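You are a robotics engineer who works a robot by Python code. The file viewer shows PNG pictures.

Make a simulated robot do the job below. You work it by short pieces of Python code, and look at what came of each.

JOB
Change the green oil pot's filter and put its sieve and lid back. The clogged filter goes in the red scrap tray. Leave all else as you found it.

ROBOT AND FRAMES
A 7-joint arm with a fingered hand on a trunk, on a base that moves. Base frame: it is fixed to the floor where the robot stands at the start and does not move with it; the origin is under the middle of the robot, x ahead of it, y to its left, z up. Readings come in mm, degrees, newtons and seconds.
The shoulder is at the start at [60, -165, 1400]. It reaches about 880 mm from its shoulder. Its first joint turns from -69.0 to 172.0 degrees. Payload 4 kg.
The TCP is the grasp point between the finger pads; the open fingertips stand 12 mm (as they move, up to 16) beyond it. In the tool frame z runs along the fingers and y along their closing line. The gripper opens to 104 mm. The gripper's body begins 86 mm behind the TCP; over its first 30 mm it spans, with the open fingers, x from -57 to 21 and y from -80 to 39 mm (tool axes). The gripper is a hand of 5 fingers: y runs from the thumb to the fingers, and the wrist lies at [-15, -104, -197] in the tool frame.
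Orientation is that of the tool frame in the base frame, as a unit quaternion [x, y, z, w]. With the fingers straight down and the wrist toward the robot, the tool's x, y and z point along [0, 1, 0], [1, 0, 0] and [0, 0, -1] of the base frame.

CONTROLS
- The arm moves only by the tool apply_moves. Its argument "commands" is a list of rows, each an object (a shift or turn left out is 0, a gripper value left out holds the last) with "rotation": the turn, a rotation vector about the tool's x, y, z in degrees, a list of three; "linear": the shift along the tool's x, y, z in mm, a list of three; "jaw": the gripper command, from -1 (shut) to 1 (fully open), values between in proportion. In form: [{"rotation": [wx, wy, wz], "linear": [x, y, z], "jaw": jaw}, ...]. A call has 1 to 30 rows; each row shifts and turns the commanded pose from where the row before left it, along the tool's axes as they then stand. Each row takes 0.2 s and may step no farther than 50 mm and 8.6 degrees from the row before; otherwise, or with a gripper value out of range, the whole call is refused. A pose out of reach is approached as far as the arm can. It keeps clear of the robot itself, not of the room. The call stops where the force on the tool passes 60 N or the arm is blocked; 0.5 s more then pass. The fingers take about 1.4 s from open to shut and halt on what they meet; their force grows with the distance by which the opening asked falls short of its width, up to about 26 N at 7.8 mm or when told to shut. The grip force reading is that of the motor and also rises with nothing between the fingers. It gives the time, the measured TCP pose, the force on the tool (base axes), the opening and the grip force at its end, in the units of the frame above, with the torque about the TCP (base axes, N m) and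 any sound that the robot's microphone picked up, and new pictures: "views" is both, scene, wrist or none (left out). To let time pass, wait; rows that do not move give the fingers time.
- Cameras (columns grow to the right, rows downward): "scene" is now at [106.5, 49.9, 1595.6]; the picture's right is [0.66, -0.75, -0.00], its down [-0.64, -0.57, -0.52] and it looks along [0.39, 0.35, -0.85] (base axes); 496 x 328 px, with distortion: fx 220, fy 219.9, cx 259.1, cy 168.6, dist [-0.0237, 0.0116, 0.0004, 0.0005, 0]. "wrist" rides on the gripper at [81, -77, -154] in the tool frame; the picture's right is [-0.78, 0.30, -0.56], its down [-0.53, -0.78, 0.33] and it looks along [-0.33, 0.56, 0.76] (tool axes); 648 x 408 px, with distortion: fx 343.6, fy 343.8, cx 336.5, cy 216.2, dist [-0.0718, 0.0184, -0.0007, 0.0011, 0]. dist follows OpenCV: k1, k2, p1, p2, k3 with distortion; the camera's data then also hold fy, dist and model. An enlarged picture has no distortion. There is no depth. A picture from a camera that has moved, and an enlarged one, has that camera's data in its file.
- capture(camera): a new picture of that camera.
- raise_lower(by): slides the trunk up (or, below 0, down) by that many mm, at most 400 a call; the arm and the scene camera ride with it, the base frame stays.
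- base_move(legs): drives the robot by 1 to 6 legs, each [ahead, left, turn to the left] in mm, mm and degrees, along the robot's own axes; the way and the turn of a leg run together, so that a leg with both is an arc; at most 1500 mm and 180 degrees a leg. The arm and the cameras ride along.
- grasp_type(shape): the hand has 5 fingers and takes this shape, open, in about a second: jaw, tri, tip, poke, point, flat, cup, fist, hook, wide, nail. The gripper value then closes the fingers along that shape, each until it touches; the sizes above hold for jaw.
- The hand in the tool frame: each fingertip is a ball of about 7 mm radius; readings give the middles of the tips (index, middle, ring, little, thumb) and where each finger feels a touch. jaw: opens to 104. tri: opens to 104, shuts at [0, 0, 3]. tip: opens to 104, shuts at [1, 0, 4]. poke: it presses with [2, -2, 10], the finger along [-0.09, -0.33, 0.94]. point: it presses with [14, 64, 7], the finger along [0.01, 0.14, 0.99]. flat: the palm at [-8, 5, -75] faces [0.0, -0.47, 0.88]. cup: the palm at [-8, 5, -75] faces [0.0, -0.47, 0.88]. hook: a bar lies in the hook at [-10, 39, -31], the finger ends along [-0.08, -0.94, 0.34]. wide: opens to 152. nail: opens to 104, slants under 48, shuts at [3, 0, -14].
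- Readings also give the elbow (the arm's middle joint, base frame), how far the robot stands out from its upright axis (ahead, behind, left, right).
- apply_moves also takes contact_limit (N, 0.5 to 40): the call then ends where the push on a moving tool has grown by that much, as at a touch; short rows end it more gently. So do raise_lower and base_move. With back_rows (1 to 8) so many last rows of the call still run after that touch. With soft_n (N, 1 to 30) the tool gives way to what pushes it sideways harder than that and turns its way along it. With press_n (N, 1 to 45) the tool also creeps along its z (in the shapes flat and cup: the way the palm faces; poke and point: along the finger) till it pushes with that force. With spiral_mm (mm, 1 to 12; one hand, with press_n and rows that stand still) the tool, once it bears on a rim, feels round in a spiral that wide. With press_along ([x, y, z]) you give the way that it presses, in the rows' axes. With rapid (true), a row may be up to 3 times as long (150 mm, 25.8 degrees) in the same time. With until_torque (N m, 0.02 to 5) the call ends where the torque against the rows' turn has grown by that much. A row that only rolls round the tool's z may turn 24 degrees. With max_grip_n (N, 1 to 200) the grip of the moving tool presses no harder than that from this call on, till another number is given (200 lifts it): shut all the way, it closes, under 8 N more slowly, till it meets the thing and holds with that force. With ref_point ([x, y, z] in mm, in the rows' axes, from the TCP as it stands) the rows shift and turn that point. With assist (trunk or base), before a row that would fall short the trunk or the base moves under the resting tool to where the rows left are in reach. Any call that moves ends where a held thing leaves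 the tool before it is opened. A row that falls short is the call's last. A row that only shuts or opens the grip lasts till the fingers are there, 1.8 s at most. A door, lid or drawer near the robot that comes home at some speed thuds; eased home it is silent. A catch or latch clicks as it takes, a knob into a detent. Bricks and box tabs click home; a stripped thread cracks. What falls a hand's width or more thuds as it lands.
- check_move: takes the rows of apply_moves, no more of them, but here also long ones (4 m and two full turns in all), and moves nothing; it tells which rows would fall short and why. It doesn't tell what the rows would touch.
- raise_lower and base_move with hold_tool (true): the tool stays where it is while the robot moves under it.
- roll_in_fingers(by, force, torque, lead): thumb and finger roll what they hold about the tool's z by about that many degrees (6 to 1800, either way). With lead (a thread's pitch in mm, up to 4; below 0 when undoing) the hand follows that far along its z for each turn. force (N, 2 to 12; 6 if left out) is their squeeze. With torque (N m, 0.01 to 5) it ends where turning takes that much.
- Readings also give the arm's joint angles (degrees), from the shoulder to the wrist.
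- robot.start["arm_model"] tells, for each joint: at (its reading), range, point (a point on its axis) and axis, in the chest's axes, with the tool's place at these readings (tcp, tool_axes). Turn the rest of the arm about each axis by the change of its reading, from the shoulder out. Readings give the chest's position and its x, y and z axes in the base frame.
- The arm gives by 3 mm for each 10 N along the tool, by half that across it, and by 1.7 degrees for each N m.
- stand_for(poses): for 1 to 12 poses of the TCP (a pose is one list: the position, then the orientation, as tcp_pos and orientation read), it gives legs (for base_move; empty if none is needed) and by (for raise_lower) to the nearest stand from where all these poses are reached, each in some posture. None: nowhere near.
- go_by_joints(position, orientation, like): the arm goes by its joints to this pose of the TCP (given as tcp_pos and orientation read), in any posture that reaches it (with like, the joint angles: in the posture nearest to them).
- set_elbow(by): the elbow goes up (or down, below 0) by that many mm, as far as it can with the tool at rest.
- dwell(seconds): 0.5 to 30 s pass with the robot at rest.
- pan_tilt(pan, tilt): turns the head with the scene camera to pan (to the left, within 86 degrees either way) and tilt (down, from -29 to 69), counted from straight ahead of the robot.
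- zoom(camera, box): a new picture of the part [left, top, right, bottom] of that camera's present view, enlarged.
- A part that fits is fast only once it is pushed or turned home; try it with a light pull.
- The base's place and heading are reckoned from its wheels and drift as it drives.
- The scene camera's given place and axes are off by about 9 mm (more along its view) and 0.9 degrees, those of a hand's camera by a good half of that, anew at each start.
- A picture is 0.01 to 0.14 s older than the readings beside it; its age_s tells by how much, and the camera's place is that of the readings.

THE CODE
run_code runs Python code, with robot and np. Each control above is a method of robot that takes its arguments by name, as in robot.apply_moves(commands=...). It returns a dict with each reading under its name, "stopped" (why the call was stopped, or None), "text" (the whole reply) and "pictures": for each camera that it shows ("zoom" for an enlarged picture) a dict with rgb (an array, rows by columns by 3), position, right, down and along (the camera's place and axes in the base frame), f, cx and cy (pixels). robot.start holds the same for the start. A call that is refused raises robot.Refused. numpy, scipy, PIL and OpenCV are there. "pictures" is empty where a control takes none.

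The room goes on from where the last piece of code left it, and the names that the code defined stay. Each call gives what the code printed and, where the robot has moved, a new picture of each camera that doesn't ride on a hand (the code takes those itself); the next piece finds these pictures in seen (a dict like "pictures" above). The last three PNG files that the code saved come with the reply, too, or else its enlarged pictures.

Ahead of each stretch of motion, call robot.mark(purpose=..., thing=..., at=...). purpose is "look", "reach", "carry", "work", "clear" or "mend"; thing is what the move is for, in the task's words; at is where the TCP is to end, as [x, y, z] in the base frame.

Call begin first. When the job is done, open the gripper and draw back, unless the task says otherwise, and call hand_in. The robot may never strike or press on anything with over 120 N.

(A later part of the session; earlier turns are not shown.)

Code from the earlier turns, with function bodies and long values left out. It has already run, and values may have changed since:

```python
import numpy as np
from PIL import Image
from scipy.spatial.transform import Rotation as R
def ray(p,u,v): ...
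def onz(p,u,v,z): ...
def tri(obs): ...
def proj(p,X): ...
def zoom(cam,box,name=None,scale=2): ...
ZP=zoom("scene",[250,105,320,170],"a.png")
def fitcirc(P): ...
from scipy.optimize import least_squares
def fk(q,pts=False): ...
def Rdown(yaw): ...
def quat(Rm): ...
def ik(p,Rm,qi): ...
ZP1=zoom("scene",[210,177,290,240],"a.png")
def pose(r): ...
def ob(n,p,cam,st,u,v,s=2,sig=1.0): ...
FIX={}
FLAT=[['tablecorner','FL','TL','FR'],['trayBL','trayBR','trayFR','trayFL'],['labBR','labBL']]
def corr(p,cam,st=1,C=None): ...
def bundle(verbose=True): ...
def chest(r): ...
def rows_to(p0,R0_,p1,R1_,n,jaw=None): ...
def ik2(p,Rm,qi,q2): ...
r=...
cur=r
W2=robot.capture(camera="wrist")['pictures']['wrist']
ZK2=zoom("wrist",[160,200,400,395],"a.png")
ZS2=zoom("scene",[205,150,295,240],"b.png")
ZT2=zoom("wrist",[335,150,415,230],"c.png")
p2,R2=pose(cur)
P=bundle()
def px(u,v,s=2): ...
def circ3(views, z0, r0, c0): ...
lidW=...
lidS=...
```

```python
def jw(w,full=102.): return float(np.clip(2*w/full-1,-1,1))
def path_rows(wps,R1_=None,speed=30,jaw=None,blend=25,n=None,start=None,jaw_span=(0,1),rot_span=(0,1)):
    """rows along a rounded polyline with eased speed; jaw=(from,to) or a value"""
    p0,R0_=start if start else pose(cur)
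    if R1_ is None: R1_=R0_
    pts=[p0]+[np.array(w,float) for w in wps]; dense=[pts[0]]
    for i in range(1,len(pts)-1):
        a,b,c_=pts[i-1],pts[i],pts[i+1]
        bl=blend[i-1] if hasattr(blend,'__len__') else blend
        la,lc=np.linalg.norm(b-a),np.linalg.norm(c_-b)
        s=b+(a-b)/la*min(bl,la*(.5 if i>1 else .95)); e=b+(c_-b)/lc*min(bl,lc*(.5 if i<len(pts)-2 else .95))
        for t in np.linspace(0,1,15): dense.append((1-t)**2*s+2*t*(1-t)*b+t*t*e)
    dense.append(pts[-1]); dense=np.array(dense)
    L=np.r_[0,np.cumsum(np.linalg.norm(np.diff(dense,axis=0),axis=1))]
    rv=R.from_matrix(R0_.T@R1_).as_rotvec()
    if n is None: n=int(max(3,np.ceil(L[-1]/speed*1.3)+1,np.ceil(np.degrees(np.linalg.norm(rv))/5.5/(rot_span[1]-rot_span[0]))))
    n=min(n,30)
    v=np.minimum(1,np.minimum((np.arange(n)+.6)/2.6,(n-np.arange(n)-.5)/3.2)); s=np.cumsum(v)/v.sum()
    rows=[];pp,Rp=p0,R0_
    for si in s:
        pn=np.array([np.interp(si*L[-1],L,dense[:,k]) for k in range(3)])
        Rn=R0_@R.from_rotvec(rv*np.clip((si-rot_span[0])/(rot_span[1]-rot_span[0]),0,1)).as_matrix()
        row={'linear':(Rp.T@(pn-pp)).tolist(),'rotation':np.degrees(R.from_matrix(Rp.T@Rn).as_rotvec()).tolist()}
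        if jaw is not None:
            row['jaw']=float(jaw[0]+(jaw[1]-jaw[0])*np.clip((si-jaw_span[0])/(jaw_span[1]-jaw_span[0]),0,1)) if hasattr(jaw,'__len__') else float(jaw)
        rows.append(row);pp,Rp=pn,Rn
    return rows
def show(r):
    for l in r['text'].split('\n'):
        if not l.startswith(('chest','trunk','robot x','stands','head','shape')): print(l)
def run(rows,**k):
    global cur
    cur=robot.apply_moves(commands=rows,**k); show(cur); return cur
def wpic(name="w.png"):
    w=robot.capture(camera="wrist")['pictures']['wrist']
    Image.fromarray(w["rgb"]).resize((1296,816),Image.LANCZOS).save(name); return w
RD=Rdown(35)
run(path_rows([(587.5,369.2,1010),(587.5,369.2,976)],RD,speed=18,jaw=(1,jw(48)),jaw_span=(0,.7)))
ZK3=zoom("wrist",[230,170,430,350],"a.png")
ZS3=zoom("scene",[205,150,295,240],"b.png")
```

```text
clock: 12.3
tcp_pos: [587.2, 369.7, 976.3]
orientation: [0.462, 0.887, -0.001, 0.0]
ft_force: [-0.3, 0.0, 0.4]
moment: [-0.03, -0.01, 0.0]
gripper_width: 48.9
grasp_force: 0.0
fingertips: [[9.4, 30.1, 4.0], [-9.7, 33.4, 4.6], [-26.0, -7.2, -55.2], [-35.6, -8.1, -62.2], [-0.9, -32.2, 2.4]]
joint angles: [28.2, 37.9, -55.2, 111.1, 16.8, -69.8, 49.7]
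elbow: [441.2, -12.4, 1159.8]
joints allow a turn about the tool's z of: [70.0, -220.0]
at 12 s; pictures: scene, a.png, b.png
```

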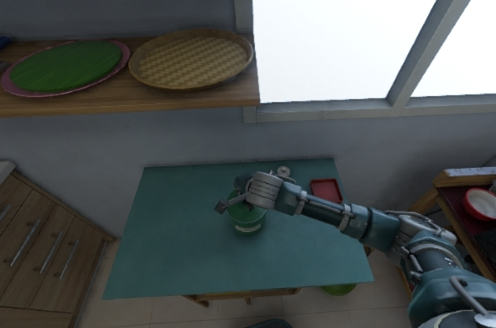

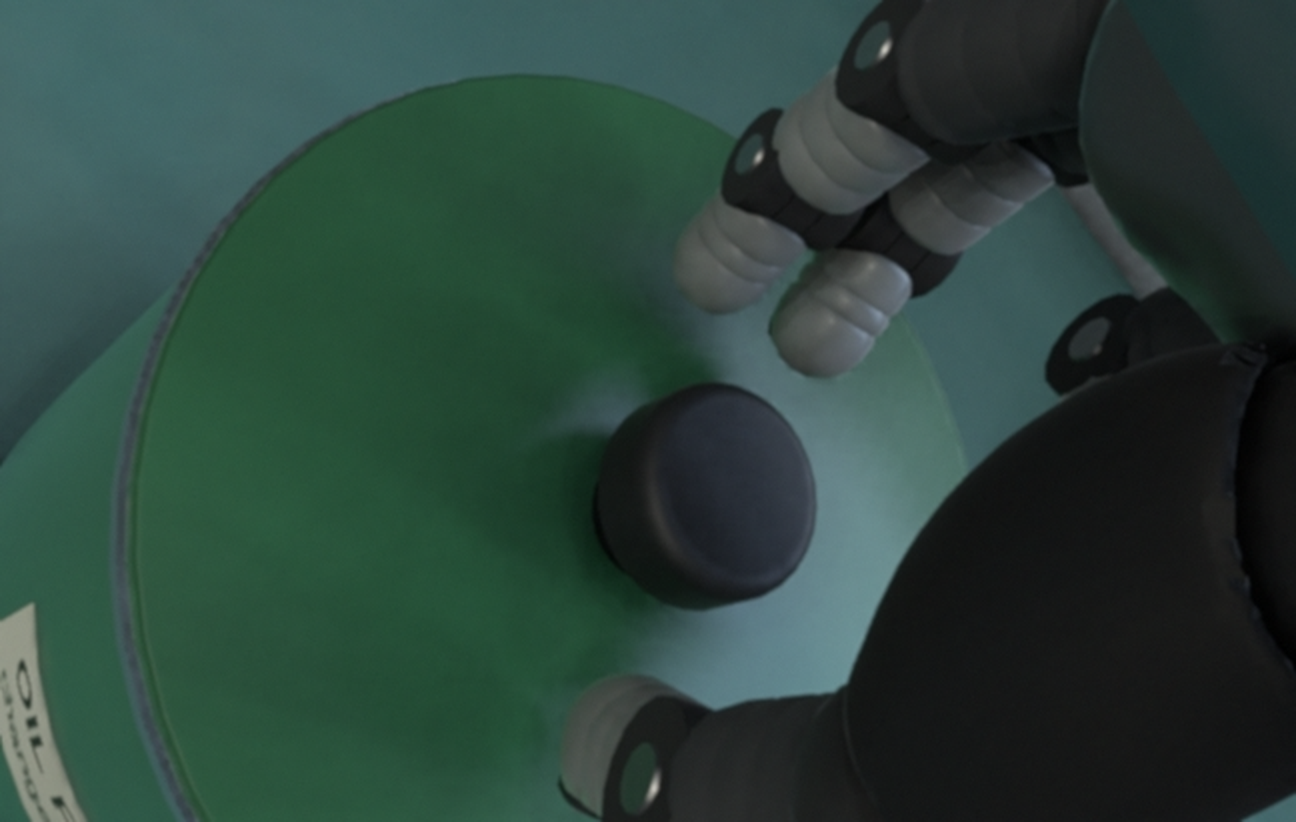

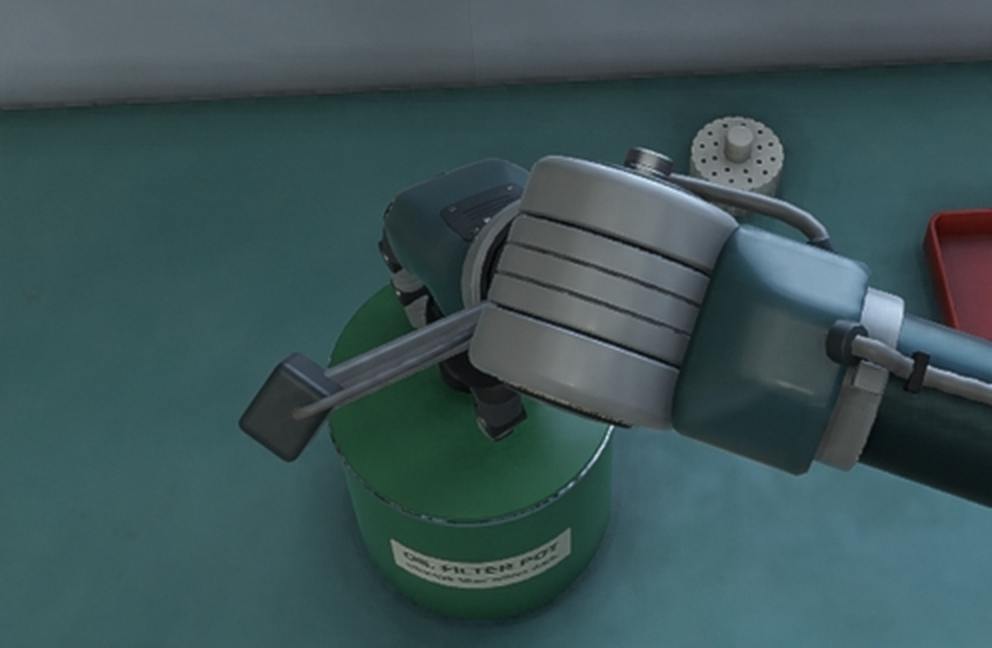

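```python
p3,R3=pose(cur)
tp=[p3+R3@np.array(t) for t in cur['fingertips']]
print(proj(corr(ZK3,'w'),[P['knob'],tp[0],tp[1],tp[4]])*2)
ob('knob',ZK3,'w',1,735,484,sig=1); ob('labTL',ZK3,'w',1,34,603)
for n,t,uv in (('i3',tp[0],(722,266)),('m3',tp[1],(822,330)),('t3',tp[4],(618,733))):
    FIX[n]=t; ob(n,ZK3,'w',1,*uv,sig=3)
P=bundle()
print(R3.T@(P['knob']-p3))
lidW3=[(138,500),(165,345),(235,222),(340,128),(520,74),(650,95),(730,135),(930,365),(962,455),(145,670),(200,810)]
print(circ3([(ZK2,'w',lidW),(ZP1,'s',lidS),(ZK3,'w',lidW3)],945,68,(586,369)))
```

```text
[[742.8 493.1]
 [726.2 266.5]
 [835.7 320. ]
 [650.5 750.6]]
{'s': [-0.24, -0.36, 0.19, 1.02, -2.63, 18.31], 'w': [-0.06, -0.46, 0.13, -3.66, 0.37, -2.4], 'b': [1.97, 0.71, 0.04]} cost 25.0
FL [254.5 764.2 819. ] [2.  1.9 3.6]
FR [452.6 -66.8 819. ] [2.5 2.8 3.7]
P [705.4  52.4 834.8] [2.6 2.4 3.1]
S [695.   95.3 833.4] [2.6 2.1 3.1]
TL [756.1 882.1 819. ] [5.3 4.6 3.7]
foot [397.5 369.   -1.2] [4.1 4.2 5. ]
fstem [817.5 264.5 865. ] [7.2 2.1 8.5]
knob [587.8 369.5 977.5] [1.7 0.6 2.1]
labBL [528.5 398.  870.2] [1.3 0.7 2.3]
labBR [548.4 316.8 870.1] [1.6 1.  2.4]
labTL [529.  397.7 899.9] [1.3 0.6 2.4]
labTR [548.4 317.  899.8] [1.6 0.9 2.3]
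shelf [ 584.7  321.1 1346.2] [7.4 3.2 5.1]
tablecorner [955.6  49.9 818.9] [4.4 3.  3.6]
trayBL [792.  149.5 846.3] [2.9 2.  2.9]
trayBR [817.9  48.8 846.3] [3.  2.6 2.9]
trayFL [691.5 124.9 846.2] [2.3 1.9 2.8]
trayFR [717.2  23.9 846.3] [2.3 2.5 2.8]
[('m1', 'w', 1, [-1.5, -0.0]), ('trayBL', 'w', 1, [3.0, -0.0]), ('m3', 'w', 1, [1.1, -1.7]), ('t3', 'w', 1, [3.8, 2.1])]
[-0.4  0.4 -1.2]
(array([588.8, 369.2, 950.4,  66.6]), 0.58)
at 12 s; pictures: none, as the robot has not moved
```

```python
run([{'linear':[0,0,2.0],'jaw':jw(42)},{'jaw':-1}],max_grip_n=14)
LIDGRIP=pose(cur); LIDW=cur['gripper_width']
ZK4=zoom("wrist",[230,170,430,350],"a.png")
```

```text
clock: 14.5
tcp_pos: [586.0, 368.6, 973.6]
orientation: [0.462, 0.887, 0.0, 0.0]
ft_force: [-0.2, -0.7, 0.8]
moment: [-0.01, 0.02, -0.05]
gripper_width: 18.8
grasp_force: 9.9
fingertips: [[9.5, 15.9, 5.0], [-8.1, 17.5, 3.8], [-24.6, -7.0, -62.0], [-35.5, -8.0, -67.0], [1.5, -17.8, 2.6]]
touch: [[5.9, 11.7, 5.4], [-5.7, 13.1, 3.5], -, -, [-0.3, -13.5, 3.8]]
joint angles: [27.9, 37.9, -55.2, 111.0, 16.6, -69.5, 49.8]
elbow: [443.7, -16.7, 1161.1]
joints allow a turn about the tool's z of: [70.0, -220.0]
at 14 s; pictures: scene, a.png
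```

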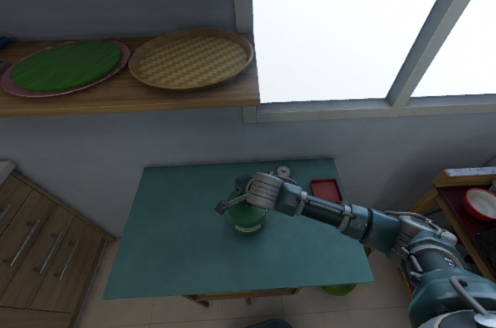

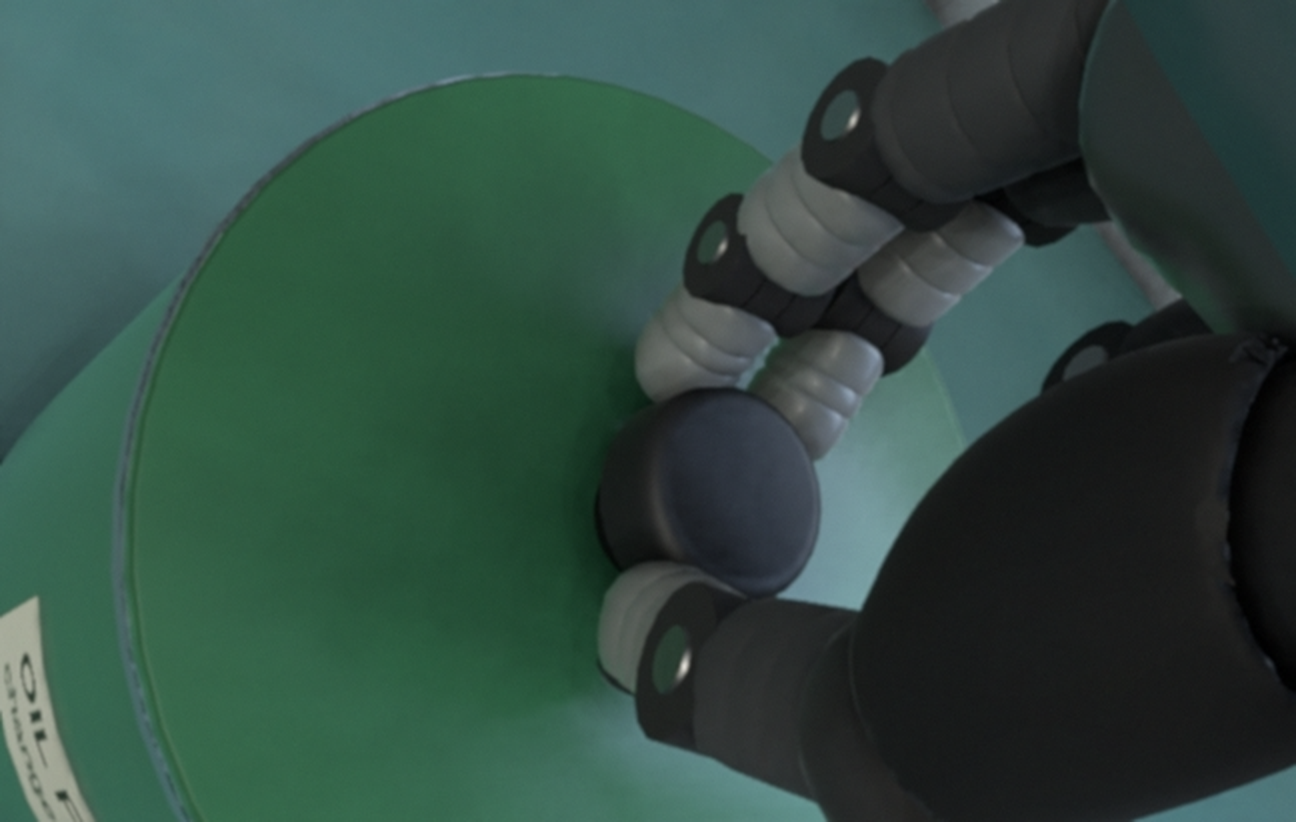

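```python
LIDSPOT=np.array([511.,532.])
robot.mark(purpose="carry",thing="lid of the green oil pot",at=[511,532,852])
run([{'linear':[0,0,-d]} for d in (3,6,9,11,11)])
W5=wpic()
ZS5=zoom("scene",[205,150,295,240],"b.png")
```

```text
clock: 16.0
tcp_pos: [587.3, 370.9, 1016.2]
orientation: [0.462, 0.887, 0.0, 0.0]
ft_force: [-0.5, -0.7, -1.4]
moment: [-0.03, 0.01, 0.01]
gripper_width: 18.7
grasp_force: 13.3
fingertips: [[9.7, 15.2, 4.1], [-9.2, 16.6, 3.4], [-25.1, -4.2, -65.2], [-37.6, -5.2, -71.0], [0.4, -17.5, 3.0]]
touch: [[7.4, 11.3, 5.6], [-6.5, 12.2, 4.5], -, -, [0.6, -11.9, 3.6]]
joint angles: [30.8, 38.6, -53.2, 115.4, 20.4, -75.2, 48.9]
elbow: [454.5, -12.1, 1173.8]
joints allow a turn about the tool's z of: [60.0, -220.0]
at 16 s; pictures: scene, w.png, b.png
```

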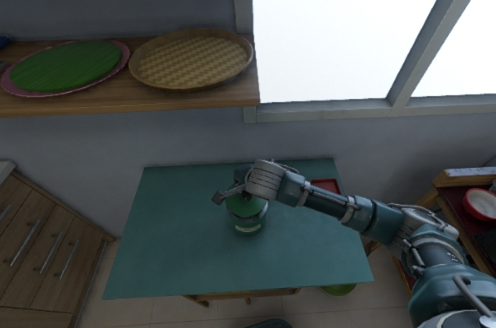

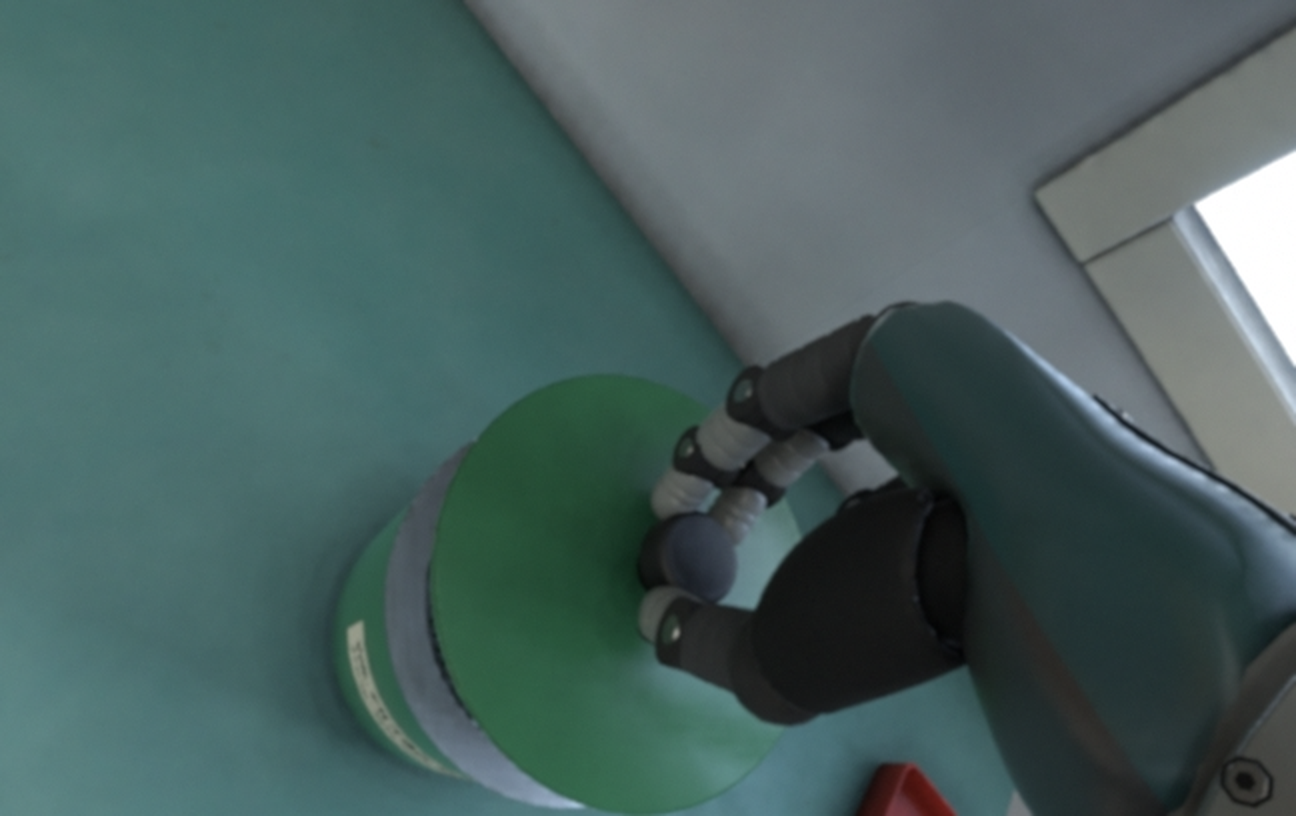

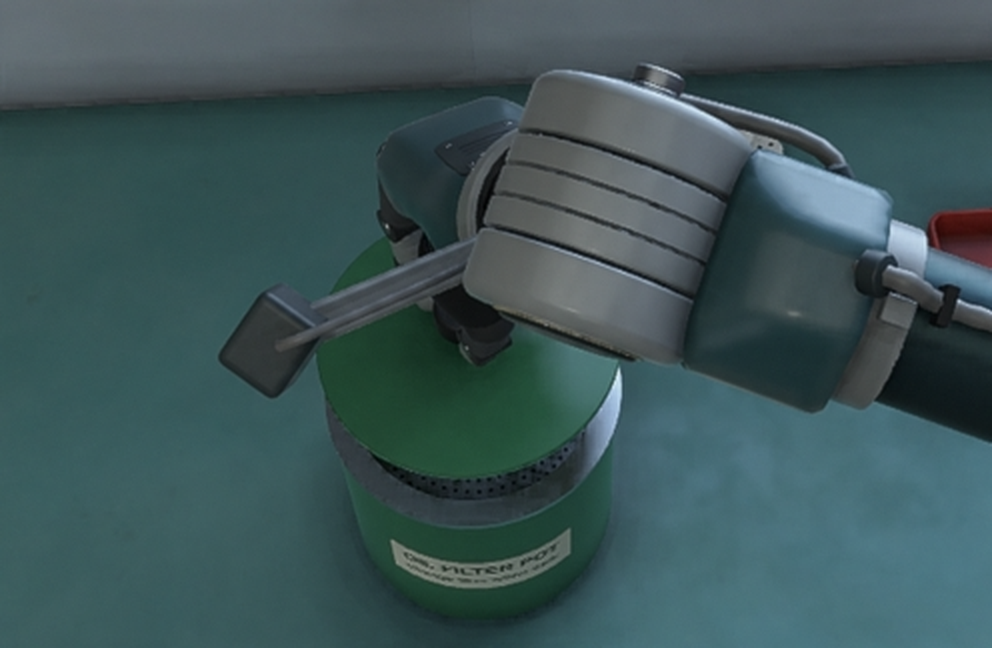

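```python
rows=path_rows([(511,532,1016),(511,532,872)],RD,speed=34,blend=45)
ck=robot.check_move(commands=rows)['text']; print(ck)
if 'fall short' not in ck.split('\n')[0] or 'no row' in ck or 'none' in ck.lower():
    run(rows)
    W6=wpic()
    ZS6=zoom("scene",[180,170,290,245],"b.png")
```

```text
every row is in reach
fingertips at the last pose, as now bent (base frame): [[517.0, 547.0, 867.0], [530.0, 533.0, 867.0], [522.0, 507.0, 937.0], [528.0, 497.0, 942.0], [496.0, 521.0, 868.0]]
clock: 19.1
tcp_pos: [511.3, 529.6, 871.2]
orientation: [0.462, 0.887, 0.0, -0.001]
ft_force: [0.9, -0.1, -1.7]
moment: [0.03, -0.06, 0.0]
gripper_width: 18.7
grasp_force: 14.3
fingertips: [[8.9, 14.9, 3.6], [-9.2, 16.6, 3.4], [-25.1, -4.2, -65.2], [-37.6, -5.2, -71.0], [0.4, -17.5, 3.0]]
touch: [[6.9, 12.2, 3.6], [-6.4, 13.0, 4.0], -, -, [0.1, -12.3, 3.2]]
joint angles: [29.5, 9.7, -68.0, 81.9, -0.8, -64.7, 60.4]
elbow: [401.8, 142.9, 1108.9]
joints allow a turn about the tool's z of: [60.0, -130.0]
at 19 s; pictures: scene, w.png, b.png
```

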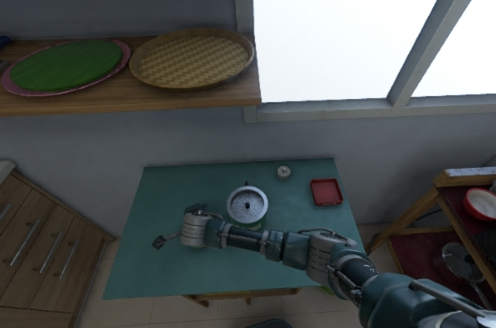

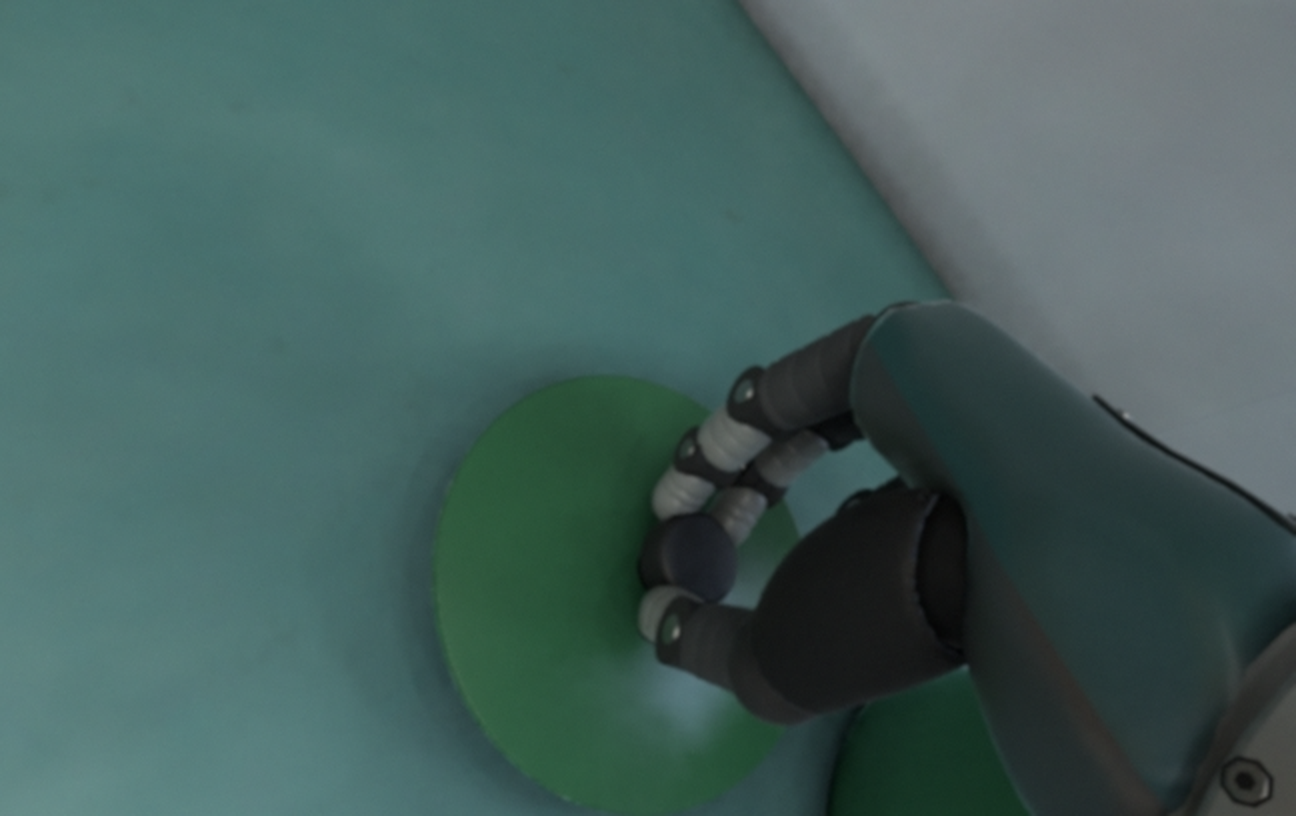

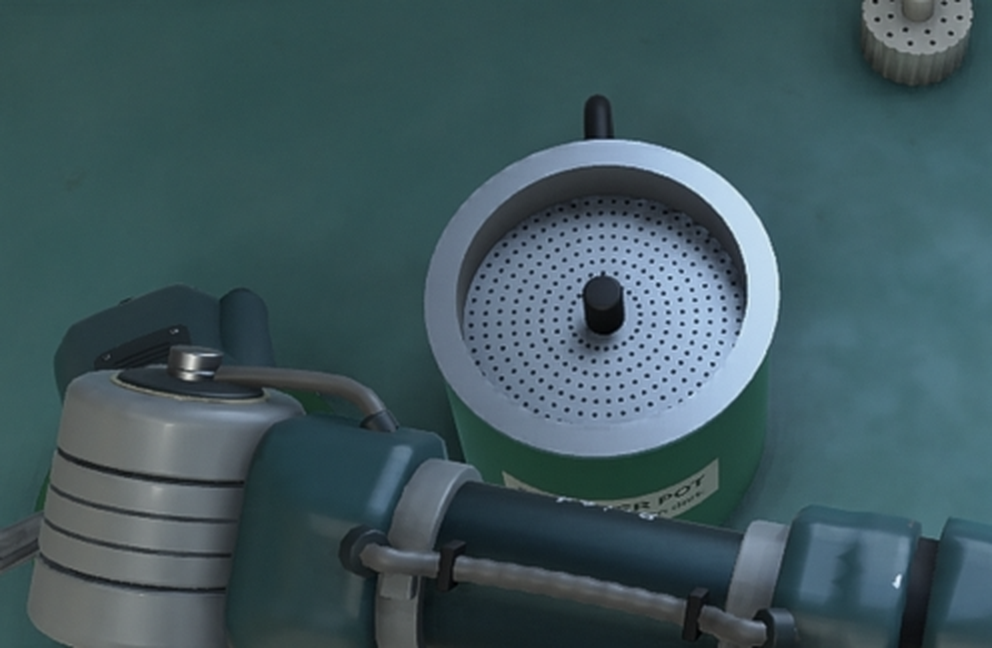

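```python
ZS6b=zoom("scene",[220,178,276,230],"b.png")
run([{'linear':[0,0,d]} for d in (5,5,4,3,3,3,3,3,3,3)],contact_limit=3)
```

```text
clock: 20.9
tcp_pos: [510.5, 531.5, 853.6]
orientation: [0.462, 0.887, 0.0, -0.001]
ft_force: [-0.1, 0.7, -0.2]
moment: [0.0, -0.01, 0.0]
gripper_width: 19.0
grasp_force: 13.8
fingertips: [[8.9, 14.9, 3.6], [-9.8, 17.1, 3.9], [-25.1, -4.2, -65.2], [-37.6, -5.2, -71.0], [0.8, -18.3, 2.7]]
touch: [[5.9, 11.0, 4.1], [-7.2, 13.0, 3.8], -, -, [-0.8, -13.0, 3.4]]
joint angles: [28.8, 8.8, -68.1, 78.7, -2.1, -62.0, 61.0]
elbow: [399.6, 144.4, 1108.9]
joints allow a turn about the tool's z of: [50.0, -60.0]
stopped in row 6: the force on the tool changed by as much as was asked; the commanded pose now lies on the row's line, as far along as the tool got
at 21 s; pictures: scene, b.png
```

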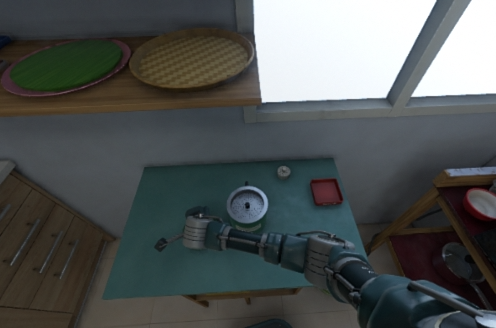

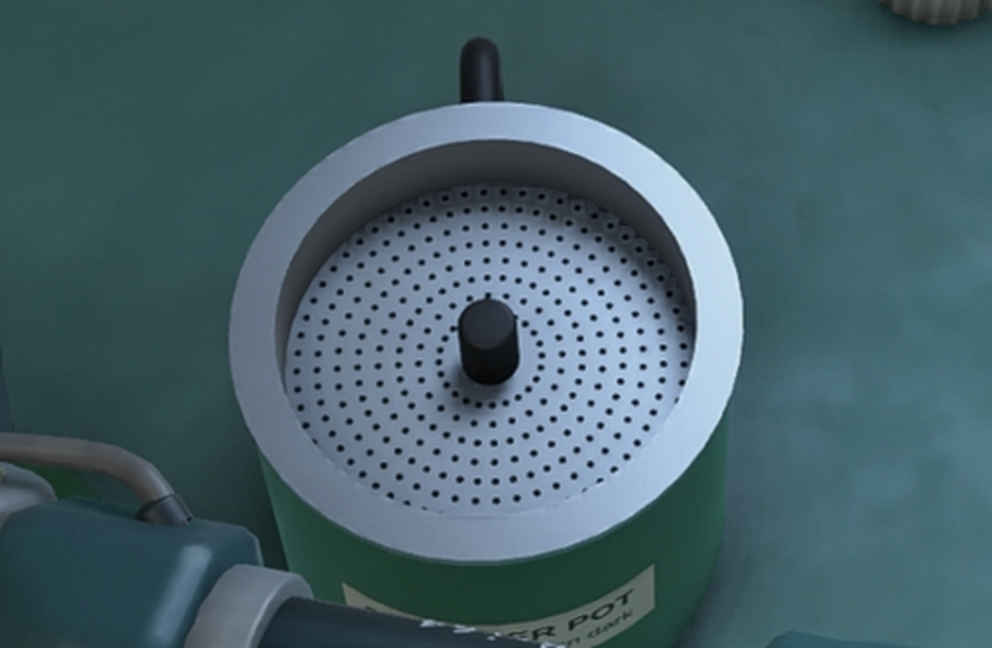

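```python
LIDSET=pose(cur)
q=corr(ZS6b,'s')
outer=[(229,330),(255,228),(330,146),(420,108),(485,101),(560,110),(650,152),(720,232),(744,325),(722,425),(650,512),(570,551),(490,561),(410,551),(325,510),(255,430)]
inner=[(276,325),(300,240),(360,175),(425,146),(485,139),(550,147),(620,182),(675,245),(695,325),(680,400),(620,475),(490,518),(360,480),(295,405)]
for zz in (944,947,950):
    print(zz,fitcirc([onz(q,*px(u,v),zz) for u,v in outer]),fitcirc([onz(q,*px(u,v),zz) for u,v in inner]))
for zz in (935,940,945,950): print('post top',zz,onz(q,*px(488,324),zz))
for zz in (915,920,925,930): print('post bottom',zz,onz(q,*px(491,360),zz), 'floor far',onz(q,*px(487,183),zz))
print('post dia',57/2/q['f']*((np.array([588,369,942])-q['position'])@q['along']))
```

```text
944 (array([590. , 369.2]), np.float64(68.7), 1.04) (array([589.6, 369.4]), np.float64(56.2), 0.86)
947 (array([588.4, 368.7]), np.float64(68.4), 1.03) (array([588.1, 369. ]), np.float64(55.9), 0.86)
950 (array([586.8, 368.2]), np.float64(68.1), 1.03) (array([586.5, 368.5]), np.float64(55.7), 0.86)
post top 935 [592.9 369.9 935. ]
post top 940 [590.3 369.1 940. ]
post top 945 [587.7 368.3 945. ]
post top 950 [585.1 367.5 950. ]
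post bottom 915 [592.6 370.  915. ] floor far [647.8 382.9 915. ]
post bottom 920 [590.  369.2 920. ] floor far [644.9 382.  920. ]
post bottom 925 [587.5 368.5 925. ] floor far [641.9 381.1 925. ]
post bottom 930 [585.  367.7 930. ] floor far [639.  380.2 930. ]
post dia 15.16925602176312
at 21 s; pictures: none, as the robot has not moved
```

```python
robot.mark(purpose="clear",thing="lid of the green oil pot",at=[510.5,531.5,900])
run([{'jaw':jw(42)}])
robot.mark(purpose="reach",thing="sieve",at=[588.4,368.8,938])
rows=path_rows([(510.5,531.5,1005),(588.4,368.8,1005),(588.4,368.8,972)],RD,speed=36,blend=[50,28])
run(rows)
W7=wpic()
ZK7=zoom("wrist",[200,170,420,370],"a.png")
```

```text
clock: 22.6
tcp_pos: [510.6, 531.3, 854.0]
orientation: [0.462, 0.887, 0.0, -0.001]
ft_force: [0.0, -0.1, -0.8]
mean force: [-0.2, -0.01, -0.06]
moment: [0.03, 0.04, -0.03]
gripper_width: 43.2
grasp_force: 0.1
fingertips: [[9.2, 27.5, 4.2], [-9.3, 28.9, 3.8], [-25.0, -7.3, -56.0], [-36.2, -9.3, -62.2], [0.7, -30.8, 2.7]]
joint angles: [28.8, 8.8, -68.1, 78.7, -2.1, -62.1, 60.9]
elbow: [401.0, 146.0, 1107.5]
joints allow a turn about the tool's z of: [50.0, -60.0]
clock: 25.9
tcp_pos: [587.8, 366.2, 972.2]
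orientation: [0.462, 0.887, 0.0, -0.001]
ft_force: [-0.3, 0.2, -0.2]
moment: [0.01, 0.02, -0.05]
gripper_width: 43.1
grasp_force: 0.0
fingertips: [[9.2, 27.5, 4.2], [-9.3, 28.9, 3.8], [-25.8, -7.7, -55.3], [-36.1, -7.6, -62.6], [0.7, -30.8, 2.7]]
joint angles: [27.1, 37.9, -54.1, 110.7, 16.6, -69.1, 48.9]
elbow: [439.2, -19.2, 1158.1]
joints allow a turn about the tool's z of: [90.0, -220.0]
at 26 s; pictures: scene, w.png, a.png
```

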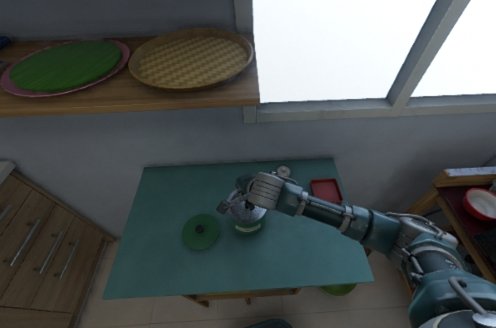

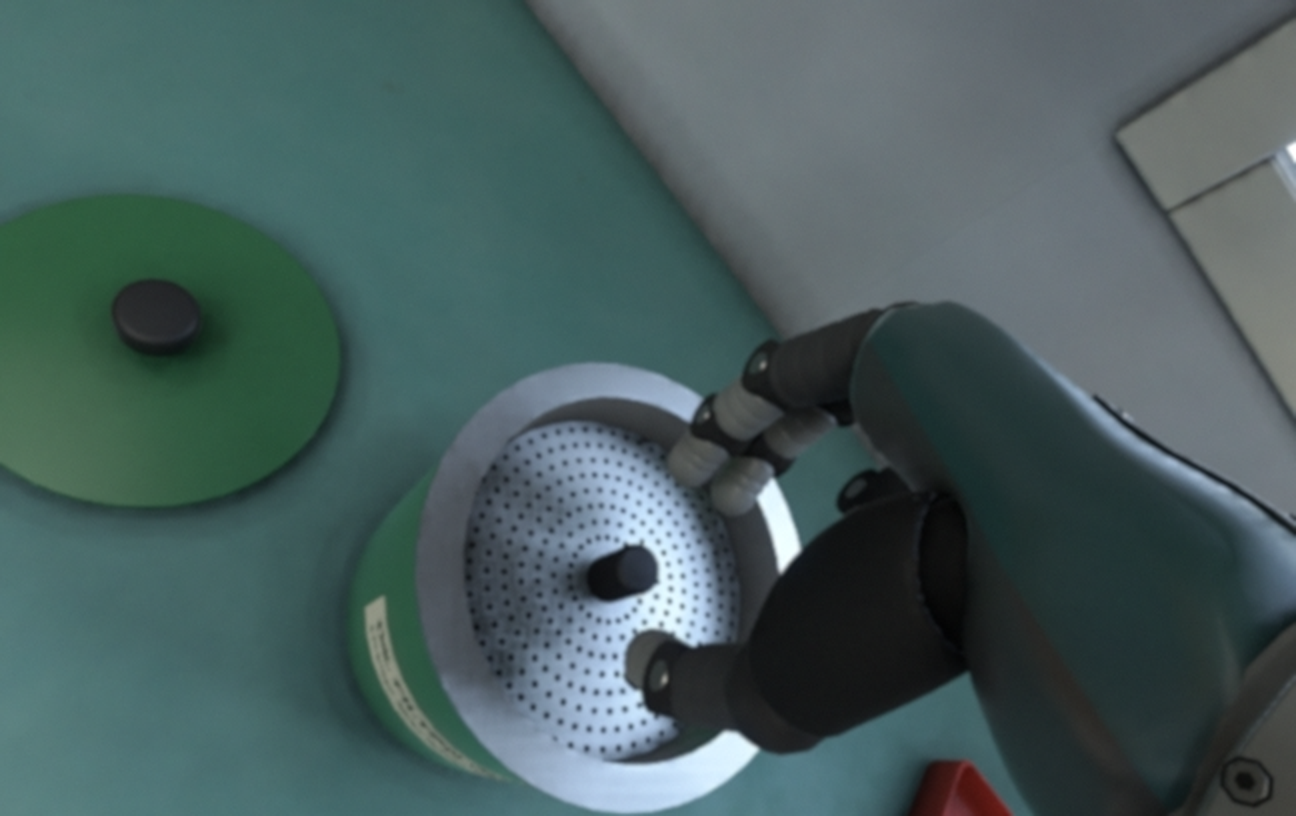

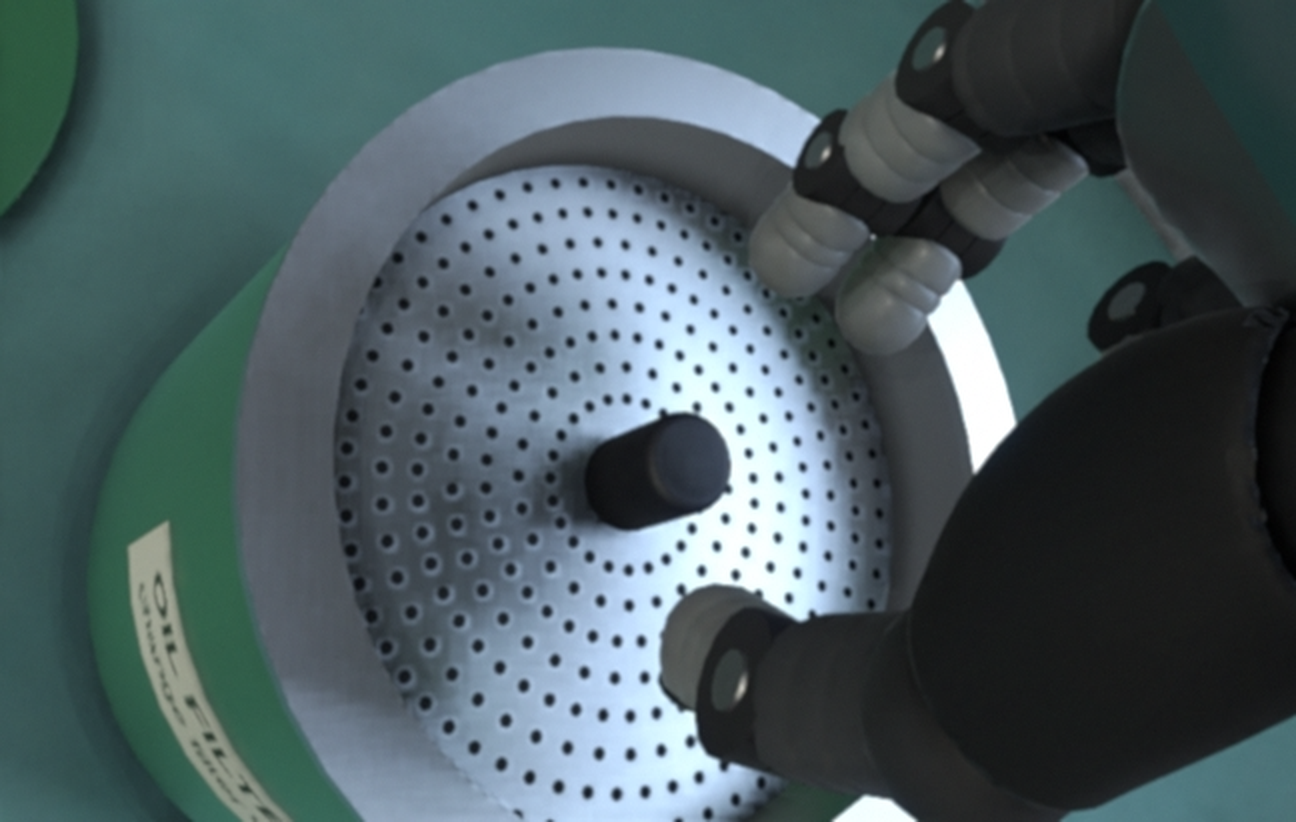

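```python
qw=corr(ZK7,'w')
print('top',tri([(qw,*px(692,460)),(q,*px(488,324))]))
print('foot',tri([(qw,*px(625,485)),(q,*px(491,360))]))
outW=[(238,470),(250,345),(292,238),(370,140),(470,75),(595,46),(720,68),(805,112),(965,290),(1012,415),(255,610),(300,735)]
inW=[(335,460),(350,345),(395,245),(470,168),(545,128),(625,115),(700,124),(780,160),(935,330),(970,460),(355,595),(420,725)]
print(circ3([(ZK7,'w',outW),(ZS6b,'s',outer)],945,68,(586,369)))
print(circ3([(ZK7,'w',inW),(ZS6b,'s',inner)],945,56,(586,369)))
print('lid knob',onz(corr(W7,'w'),*px(156,308),857.5))
print('label',proj(qw,P['labTL'])*2)
```

```text
top (array([587.1, 368.1, 946.9]), [0.4, 0.4])
foot (array([586.7, 368.2, 926.7]), [0.0, 0.0])
(array([589.1, 368.5, 946. ,  68.3]), 0.86)
(array([587.6, 368.4, 948.6,  55.5]), 0.75)
lid knob [511.8 527.9 857.5]
label [[163.9 518.9]]
at 26 s; pictures: none, as the robot has not moved
```

```python
run(path_rows([(587.4,368.3,940.5)],RD,speed=10,jaw=(jw(42),jw(32))))
ZK8=zoom("wrist",[270,210,410,340],"a.png")
```

```text
clock: 27.6
tcp_pos: [587.3, 369.9, 940.9]
orientation: [0.462, 0.887, 0.0, -0.001]
ft_force: [-0.2, 0.1, 0.5]
moment: [0.02, -0.01, -0.01]
gripper_width: 33.4
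grasp_force: 0.0
fingertips: [[9.2, 24.1, 4.1], [-9.2, 24.5, 4.8], [-24.2, -6.8, -56.5], [-37.6, -8.7, -61.9], [0.1, -25.6, 2.7]]
joint angles: [25.1, 36.2, -55.1, 106.2, 13.7, -64.9, 49.1]
elbow: [428.1, -13.0, 1147.6]
joints allow a turn about the tool's z of: [100.0, -210.0]
at 28 s; pictures: scene, a.png
```

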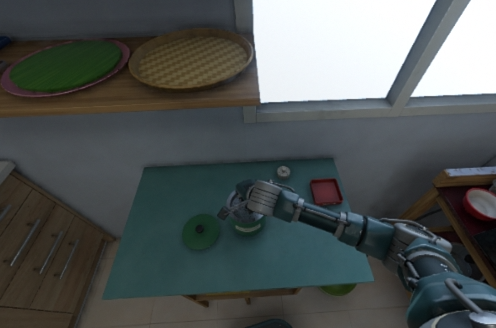

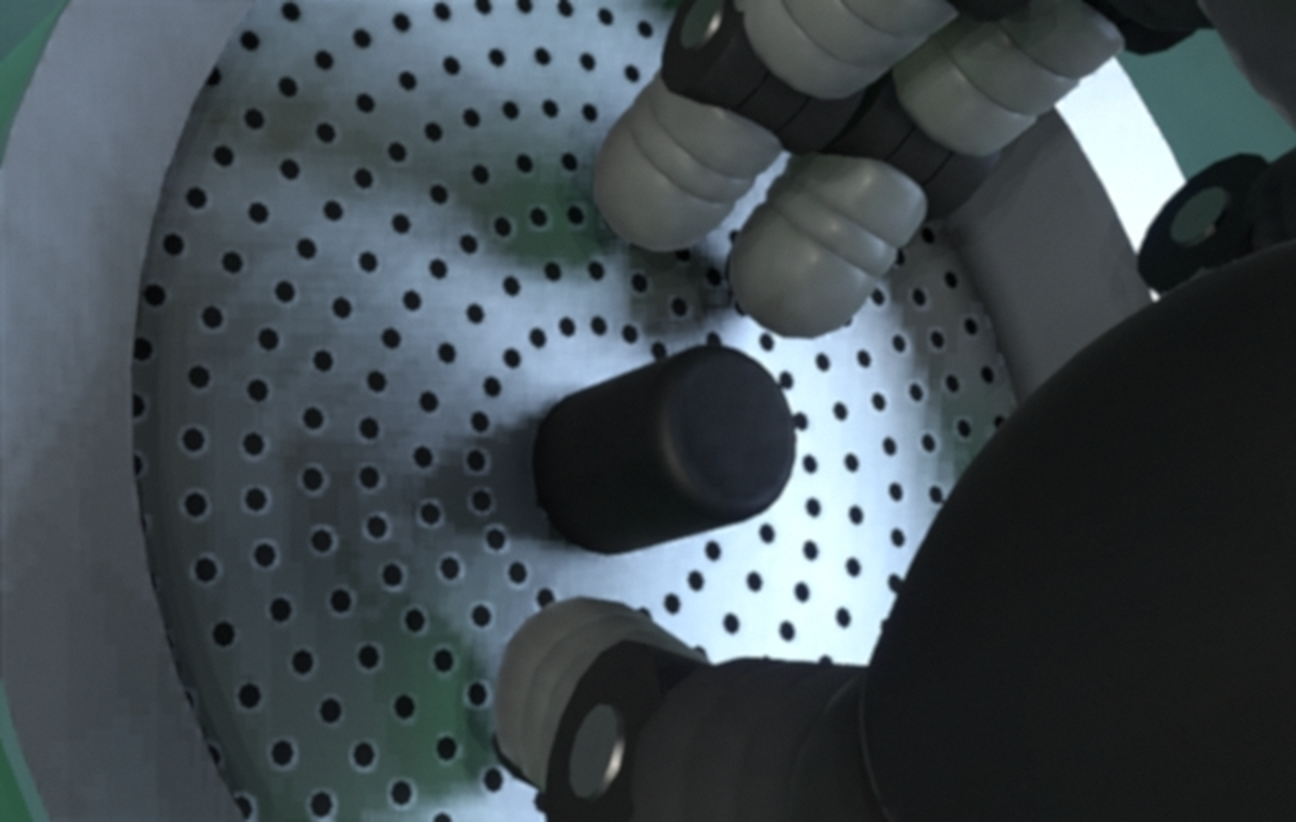

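```python
p8,R8=pose(cur)
pt=onz(corr(ZK8,'w'),*px(730,430),946.5); print(pt,R8.T@(pt-p8))
run([{'jaw':-1},{'jaw':-1}],max_grip_n=12)
SVGRIP=pose(cur)
ZK9=zoom("wrist",[200,170,420,370],"a.png")
```

```text
[587.  368.3 946.5] [-1.2 -1.2 -5.6]
clock: 29.6
tcp_pos: [587.3, 369.9, 940.7]
orientation: [0.462, 0.887, 0.0, -0.001]
ft_force: [0.7, -0.7, 0.1]
mean force: [0.01, -0.01, 0.09]
moment: [0.02, -0.02, 0.03]
gripper_width: 5.6
grasp_force: 8.3
fingertips: [[9.7, 7.8, 4.1], [-8.5, 9.9, 4.2], [-25.1, -7.0, -61.5], [-36.1, -6.6, -67.2], [0.6, -12.5, 2.6]]
touch: [[4.2, 4.5, 4.0], [-7.5, 5.6, 4.0], -, -, [-0.7, -8.6, 3.3]]
joint angles: [25.1, 36.2, -55.1, 106.2, 13.7, -64.9, 49.1]
elbow: [429.6, -12.5, 1147.9]
joints allow a turn about the tool's z of: [100.0, -210.0]
at 30 s; pictures: scene, a.png
```

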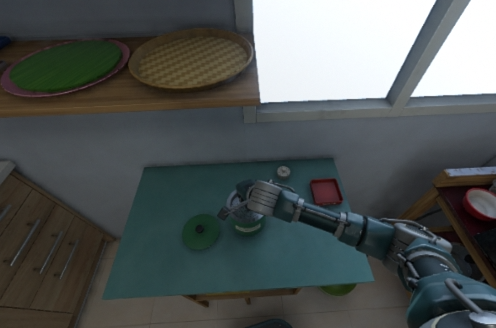

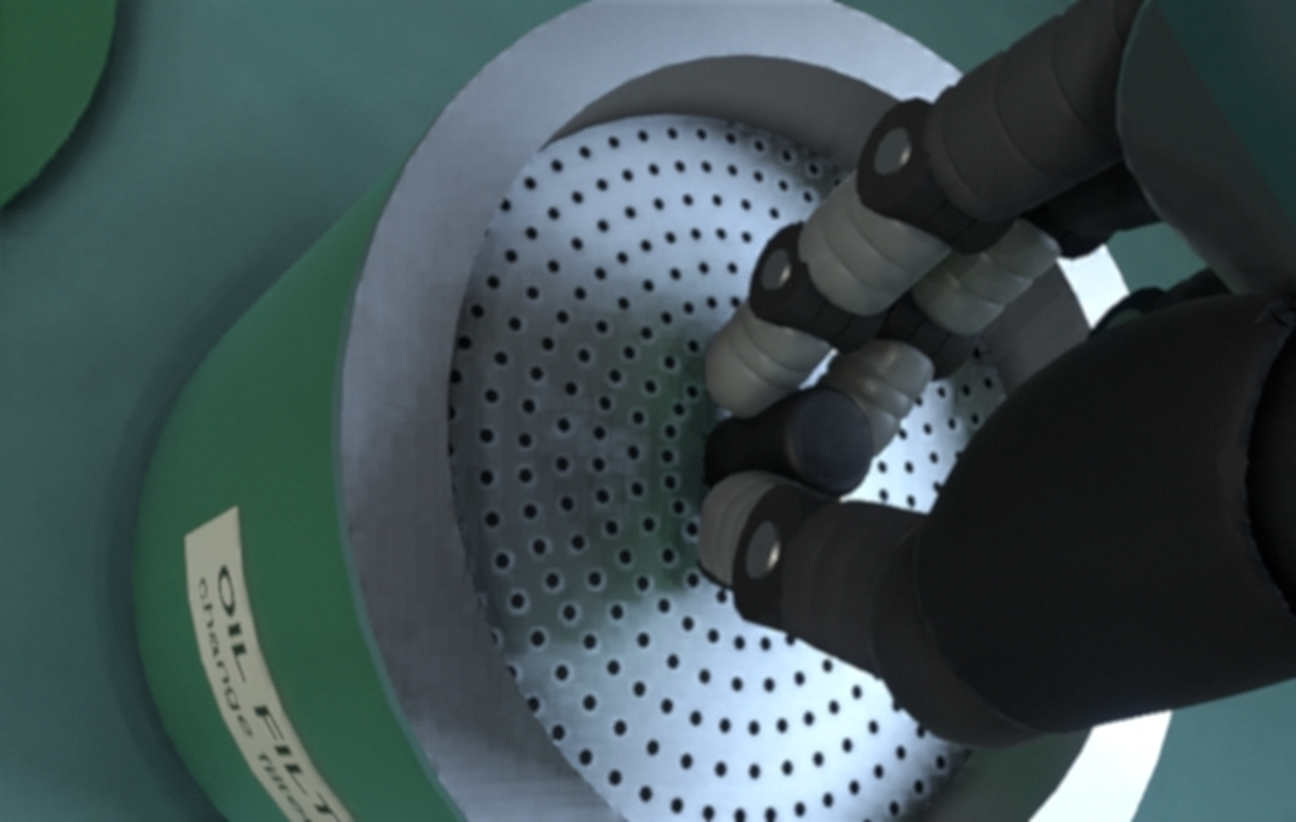

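```python
robot.mark(purpose="carry",thing="sieve",at=[565,175,838])
run([{'linear':[0,0,-d]} for d in (3,6,9,12,14,14)])
W10=wpic()
ZS10=zoom("scene",[205,150,295,240],"b.png")
```

```text
clock: 31.2
tcp_pos: [588.7, 370.2, 997.7]
orientation: [0.462, 0.887, 0.0, -0.001]
ft_force: [-0.3, 0.0, -0.8]
moment: [-0.02, -0.04, -0.04]
gripper_width: 5.5
grasp_force: 11.9
fingertips: [[8.6, 8.5, 4.7], [-8.5, 9.9, 4.2], [-25.1, -4.3, -64.7], [-37.3, -6.4, -71.5], [0.6, -12.5, 2.6]]
touch: [[4.2, 5.7, 3.8], [-6.7, 6.2, 3.6], -, -, [-1.0, -8.0, 3.4]]
joint angles: [29.4, 38.2, -53.6, 113.6, 18.9, -73.0, 48.9]
elbow: [449.2, -13.8, 1163.6]
joints allow a turn about the tool's z of: [80.0, -220.0]
at 31 s; pictures: scene, w.png, b.png
```

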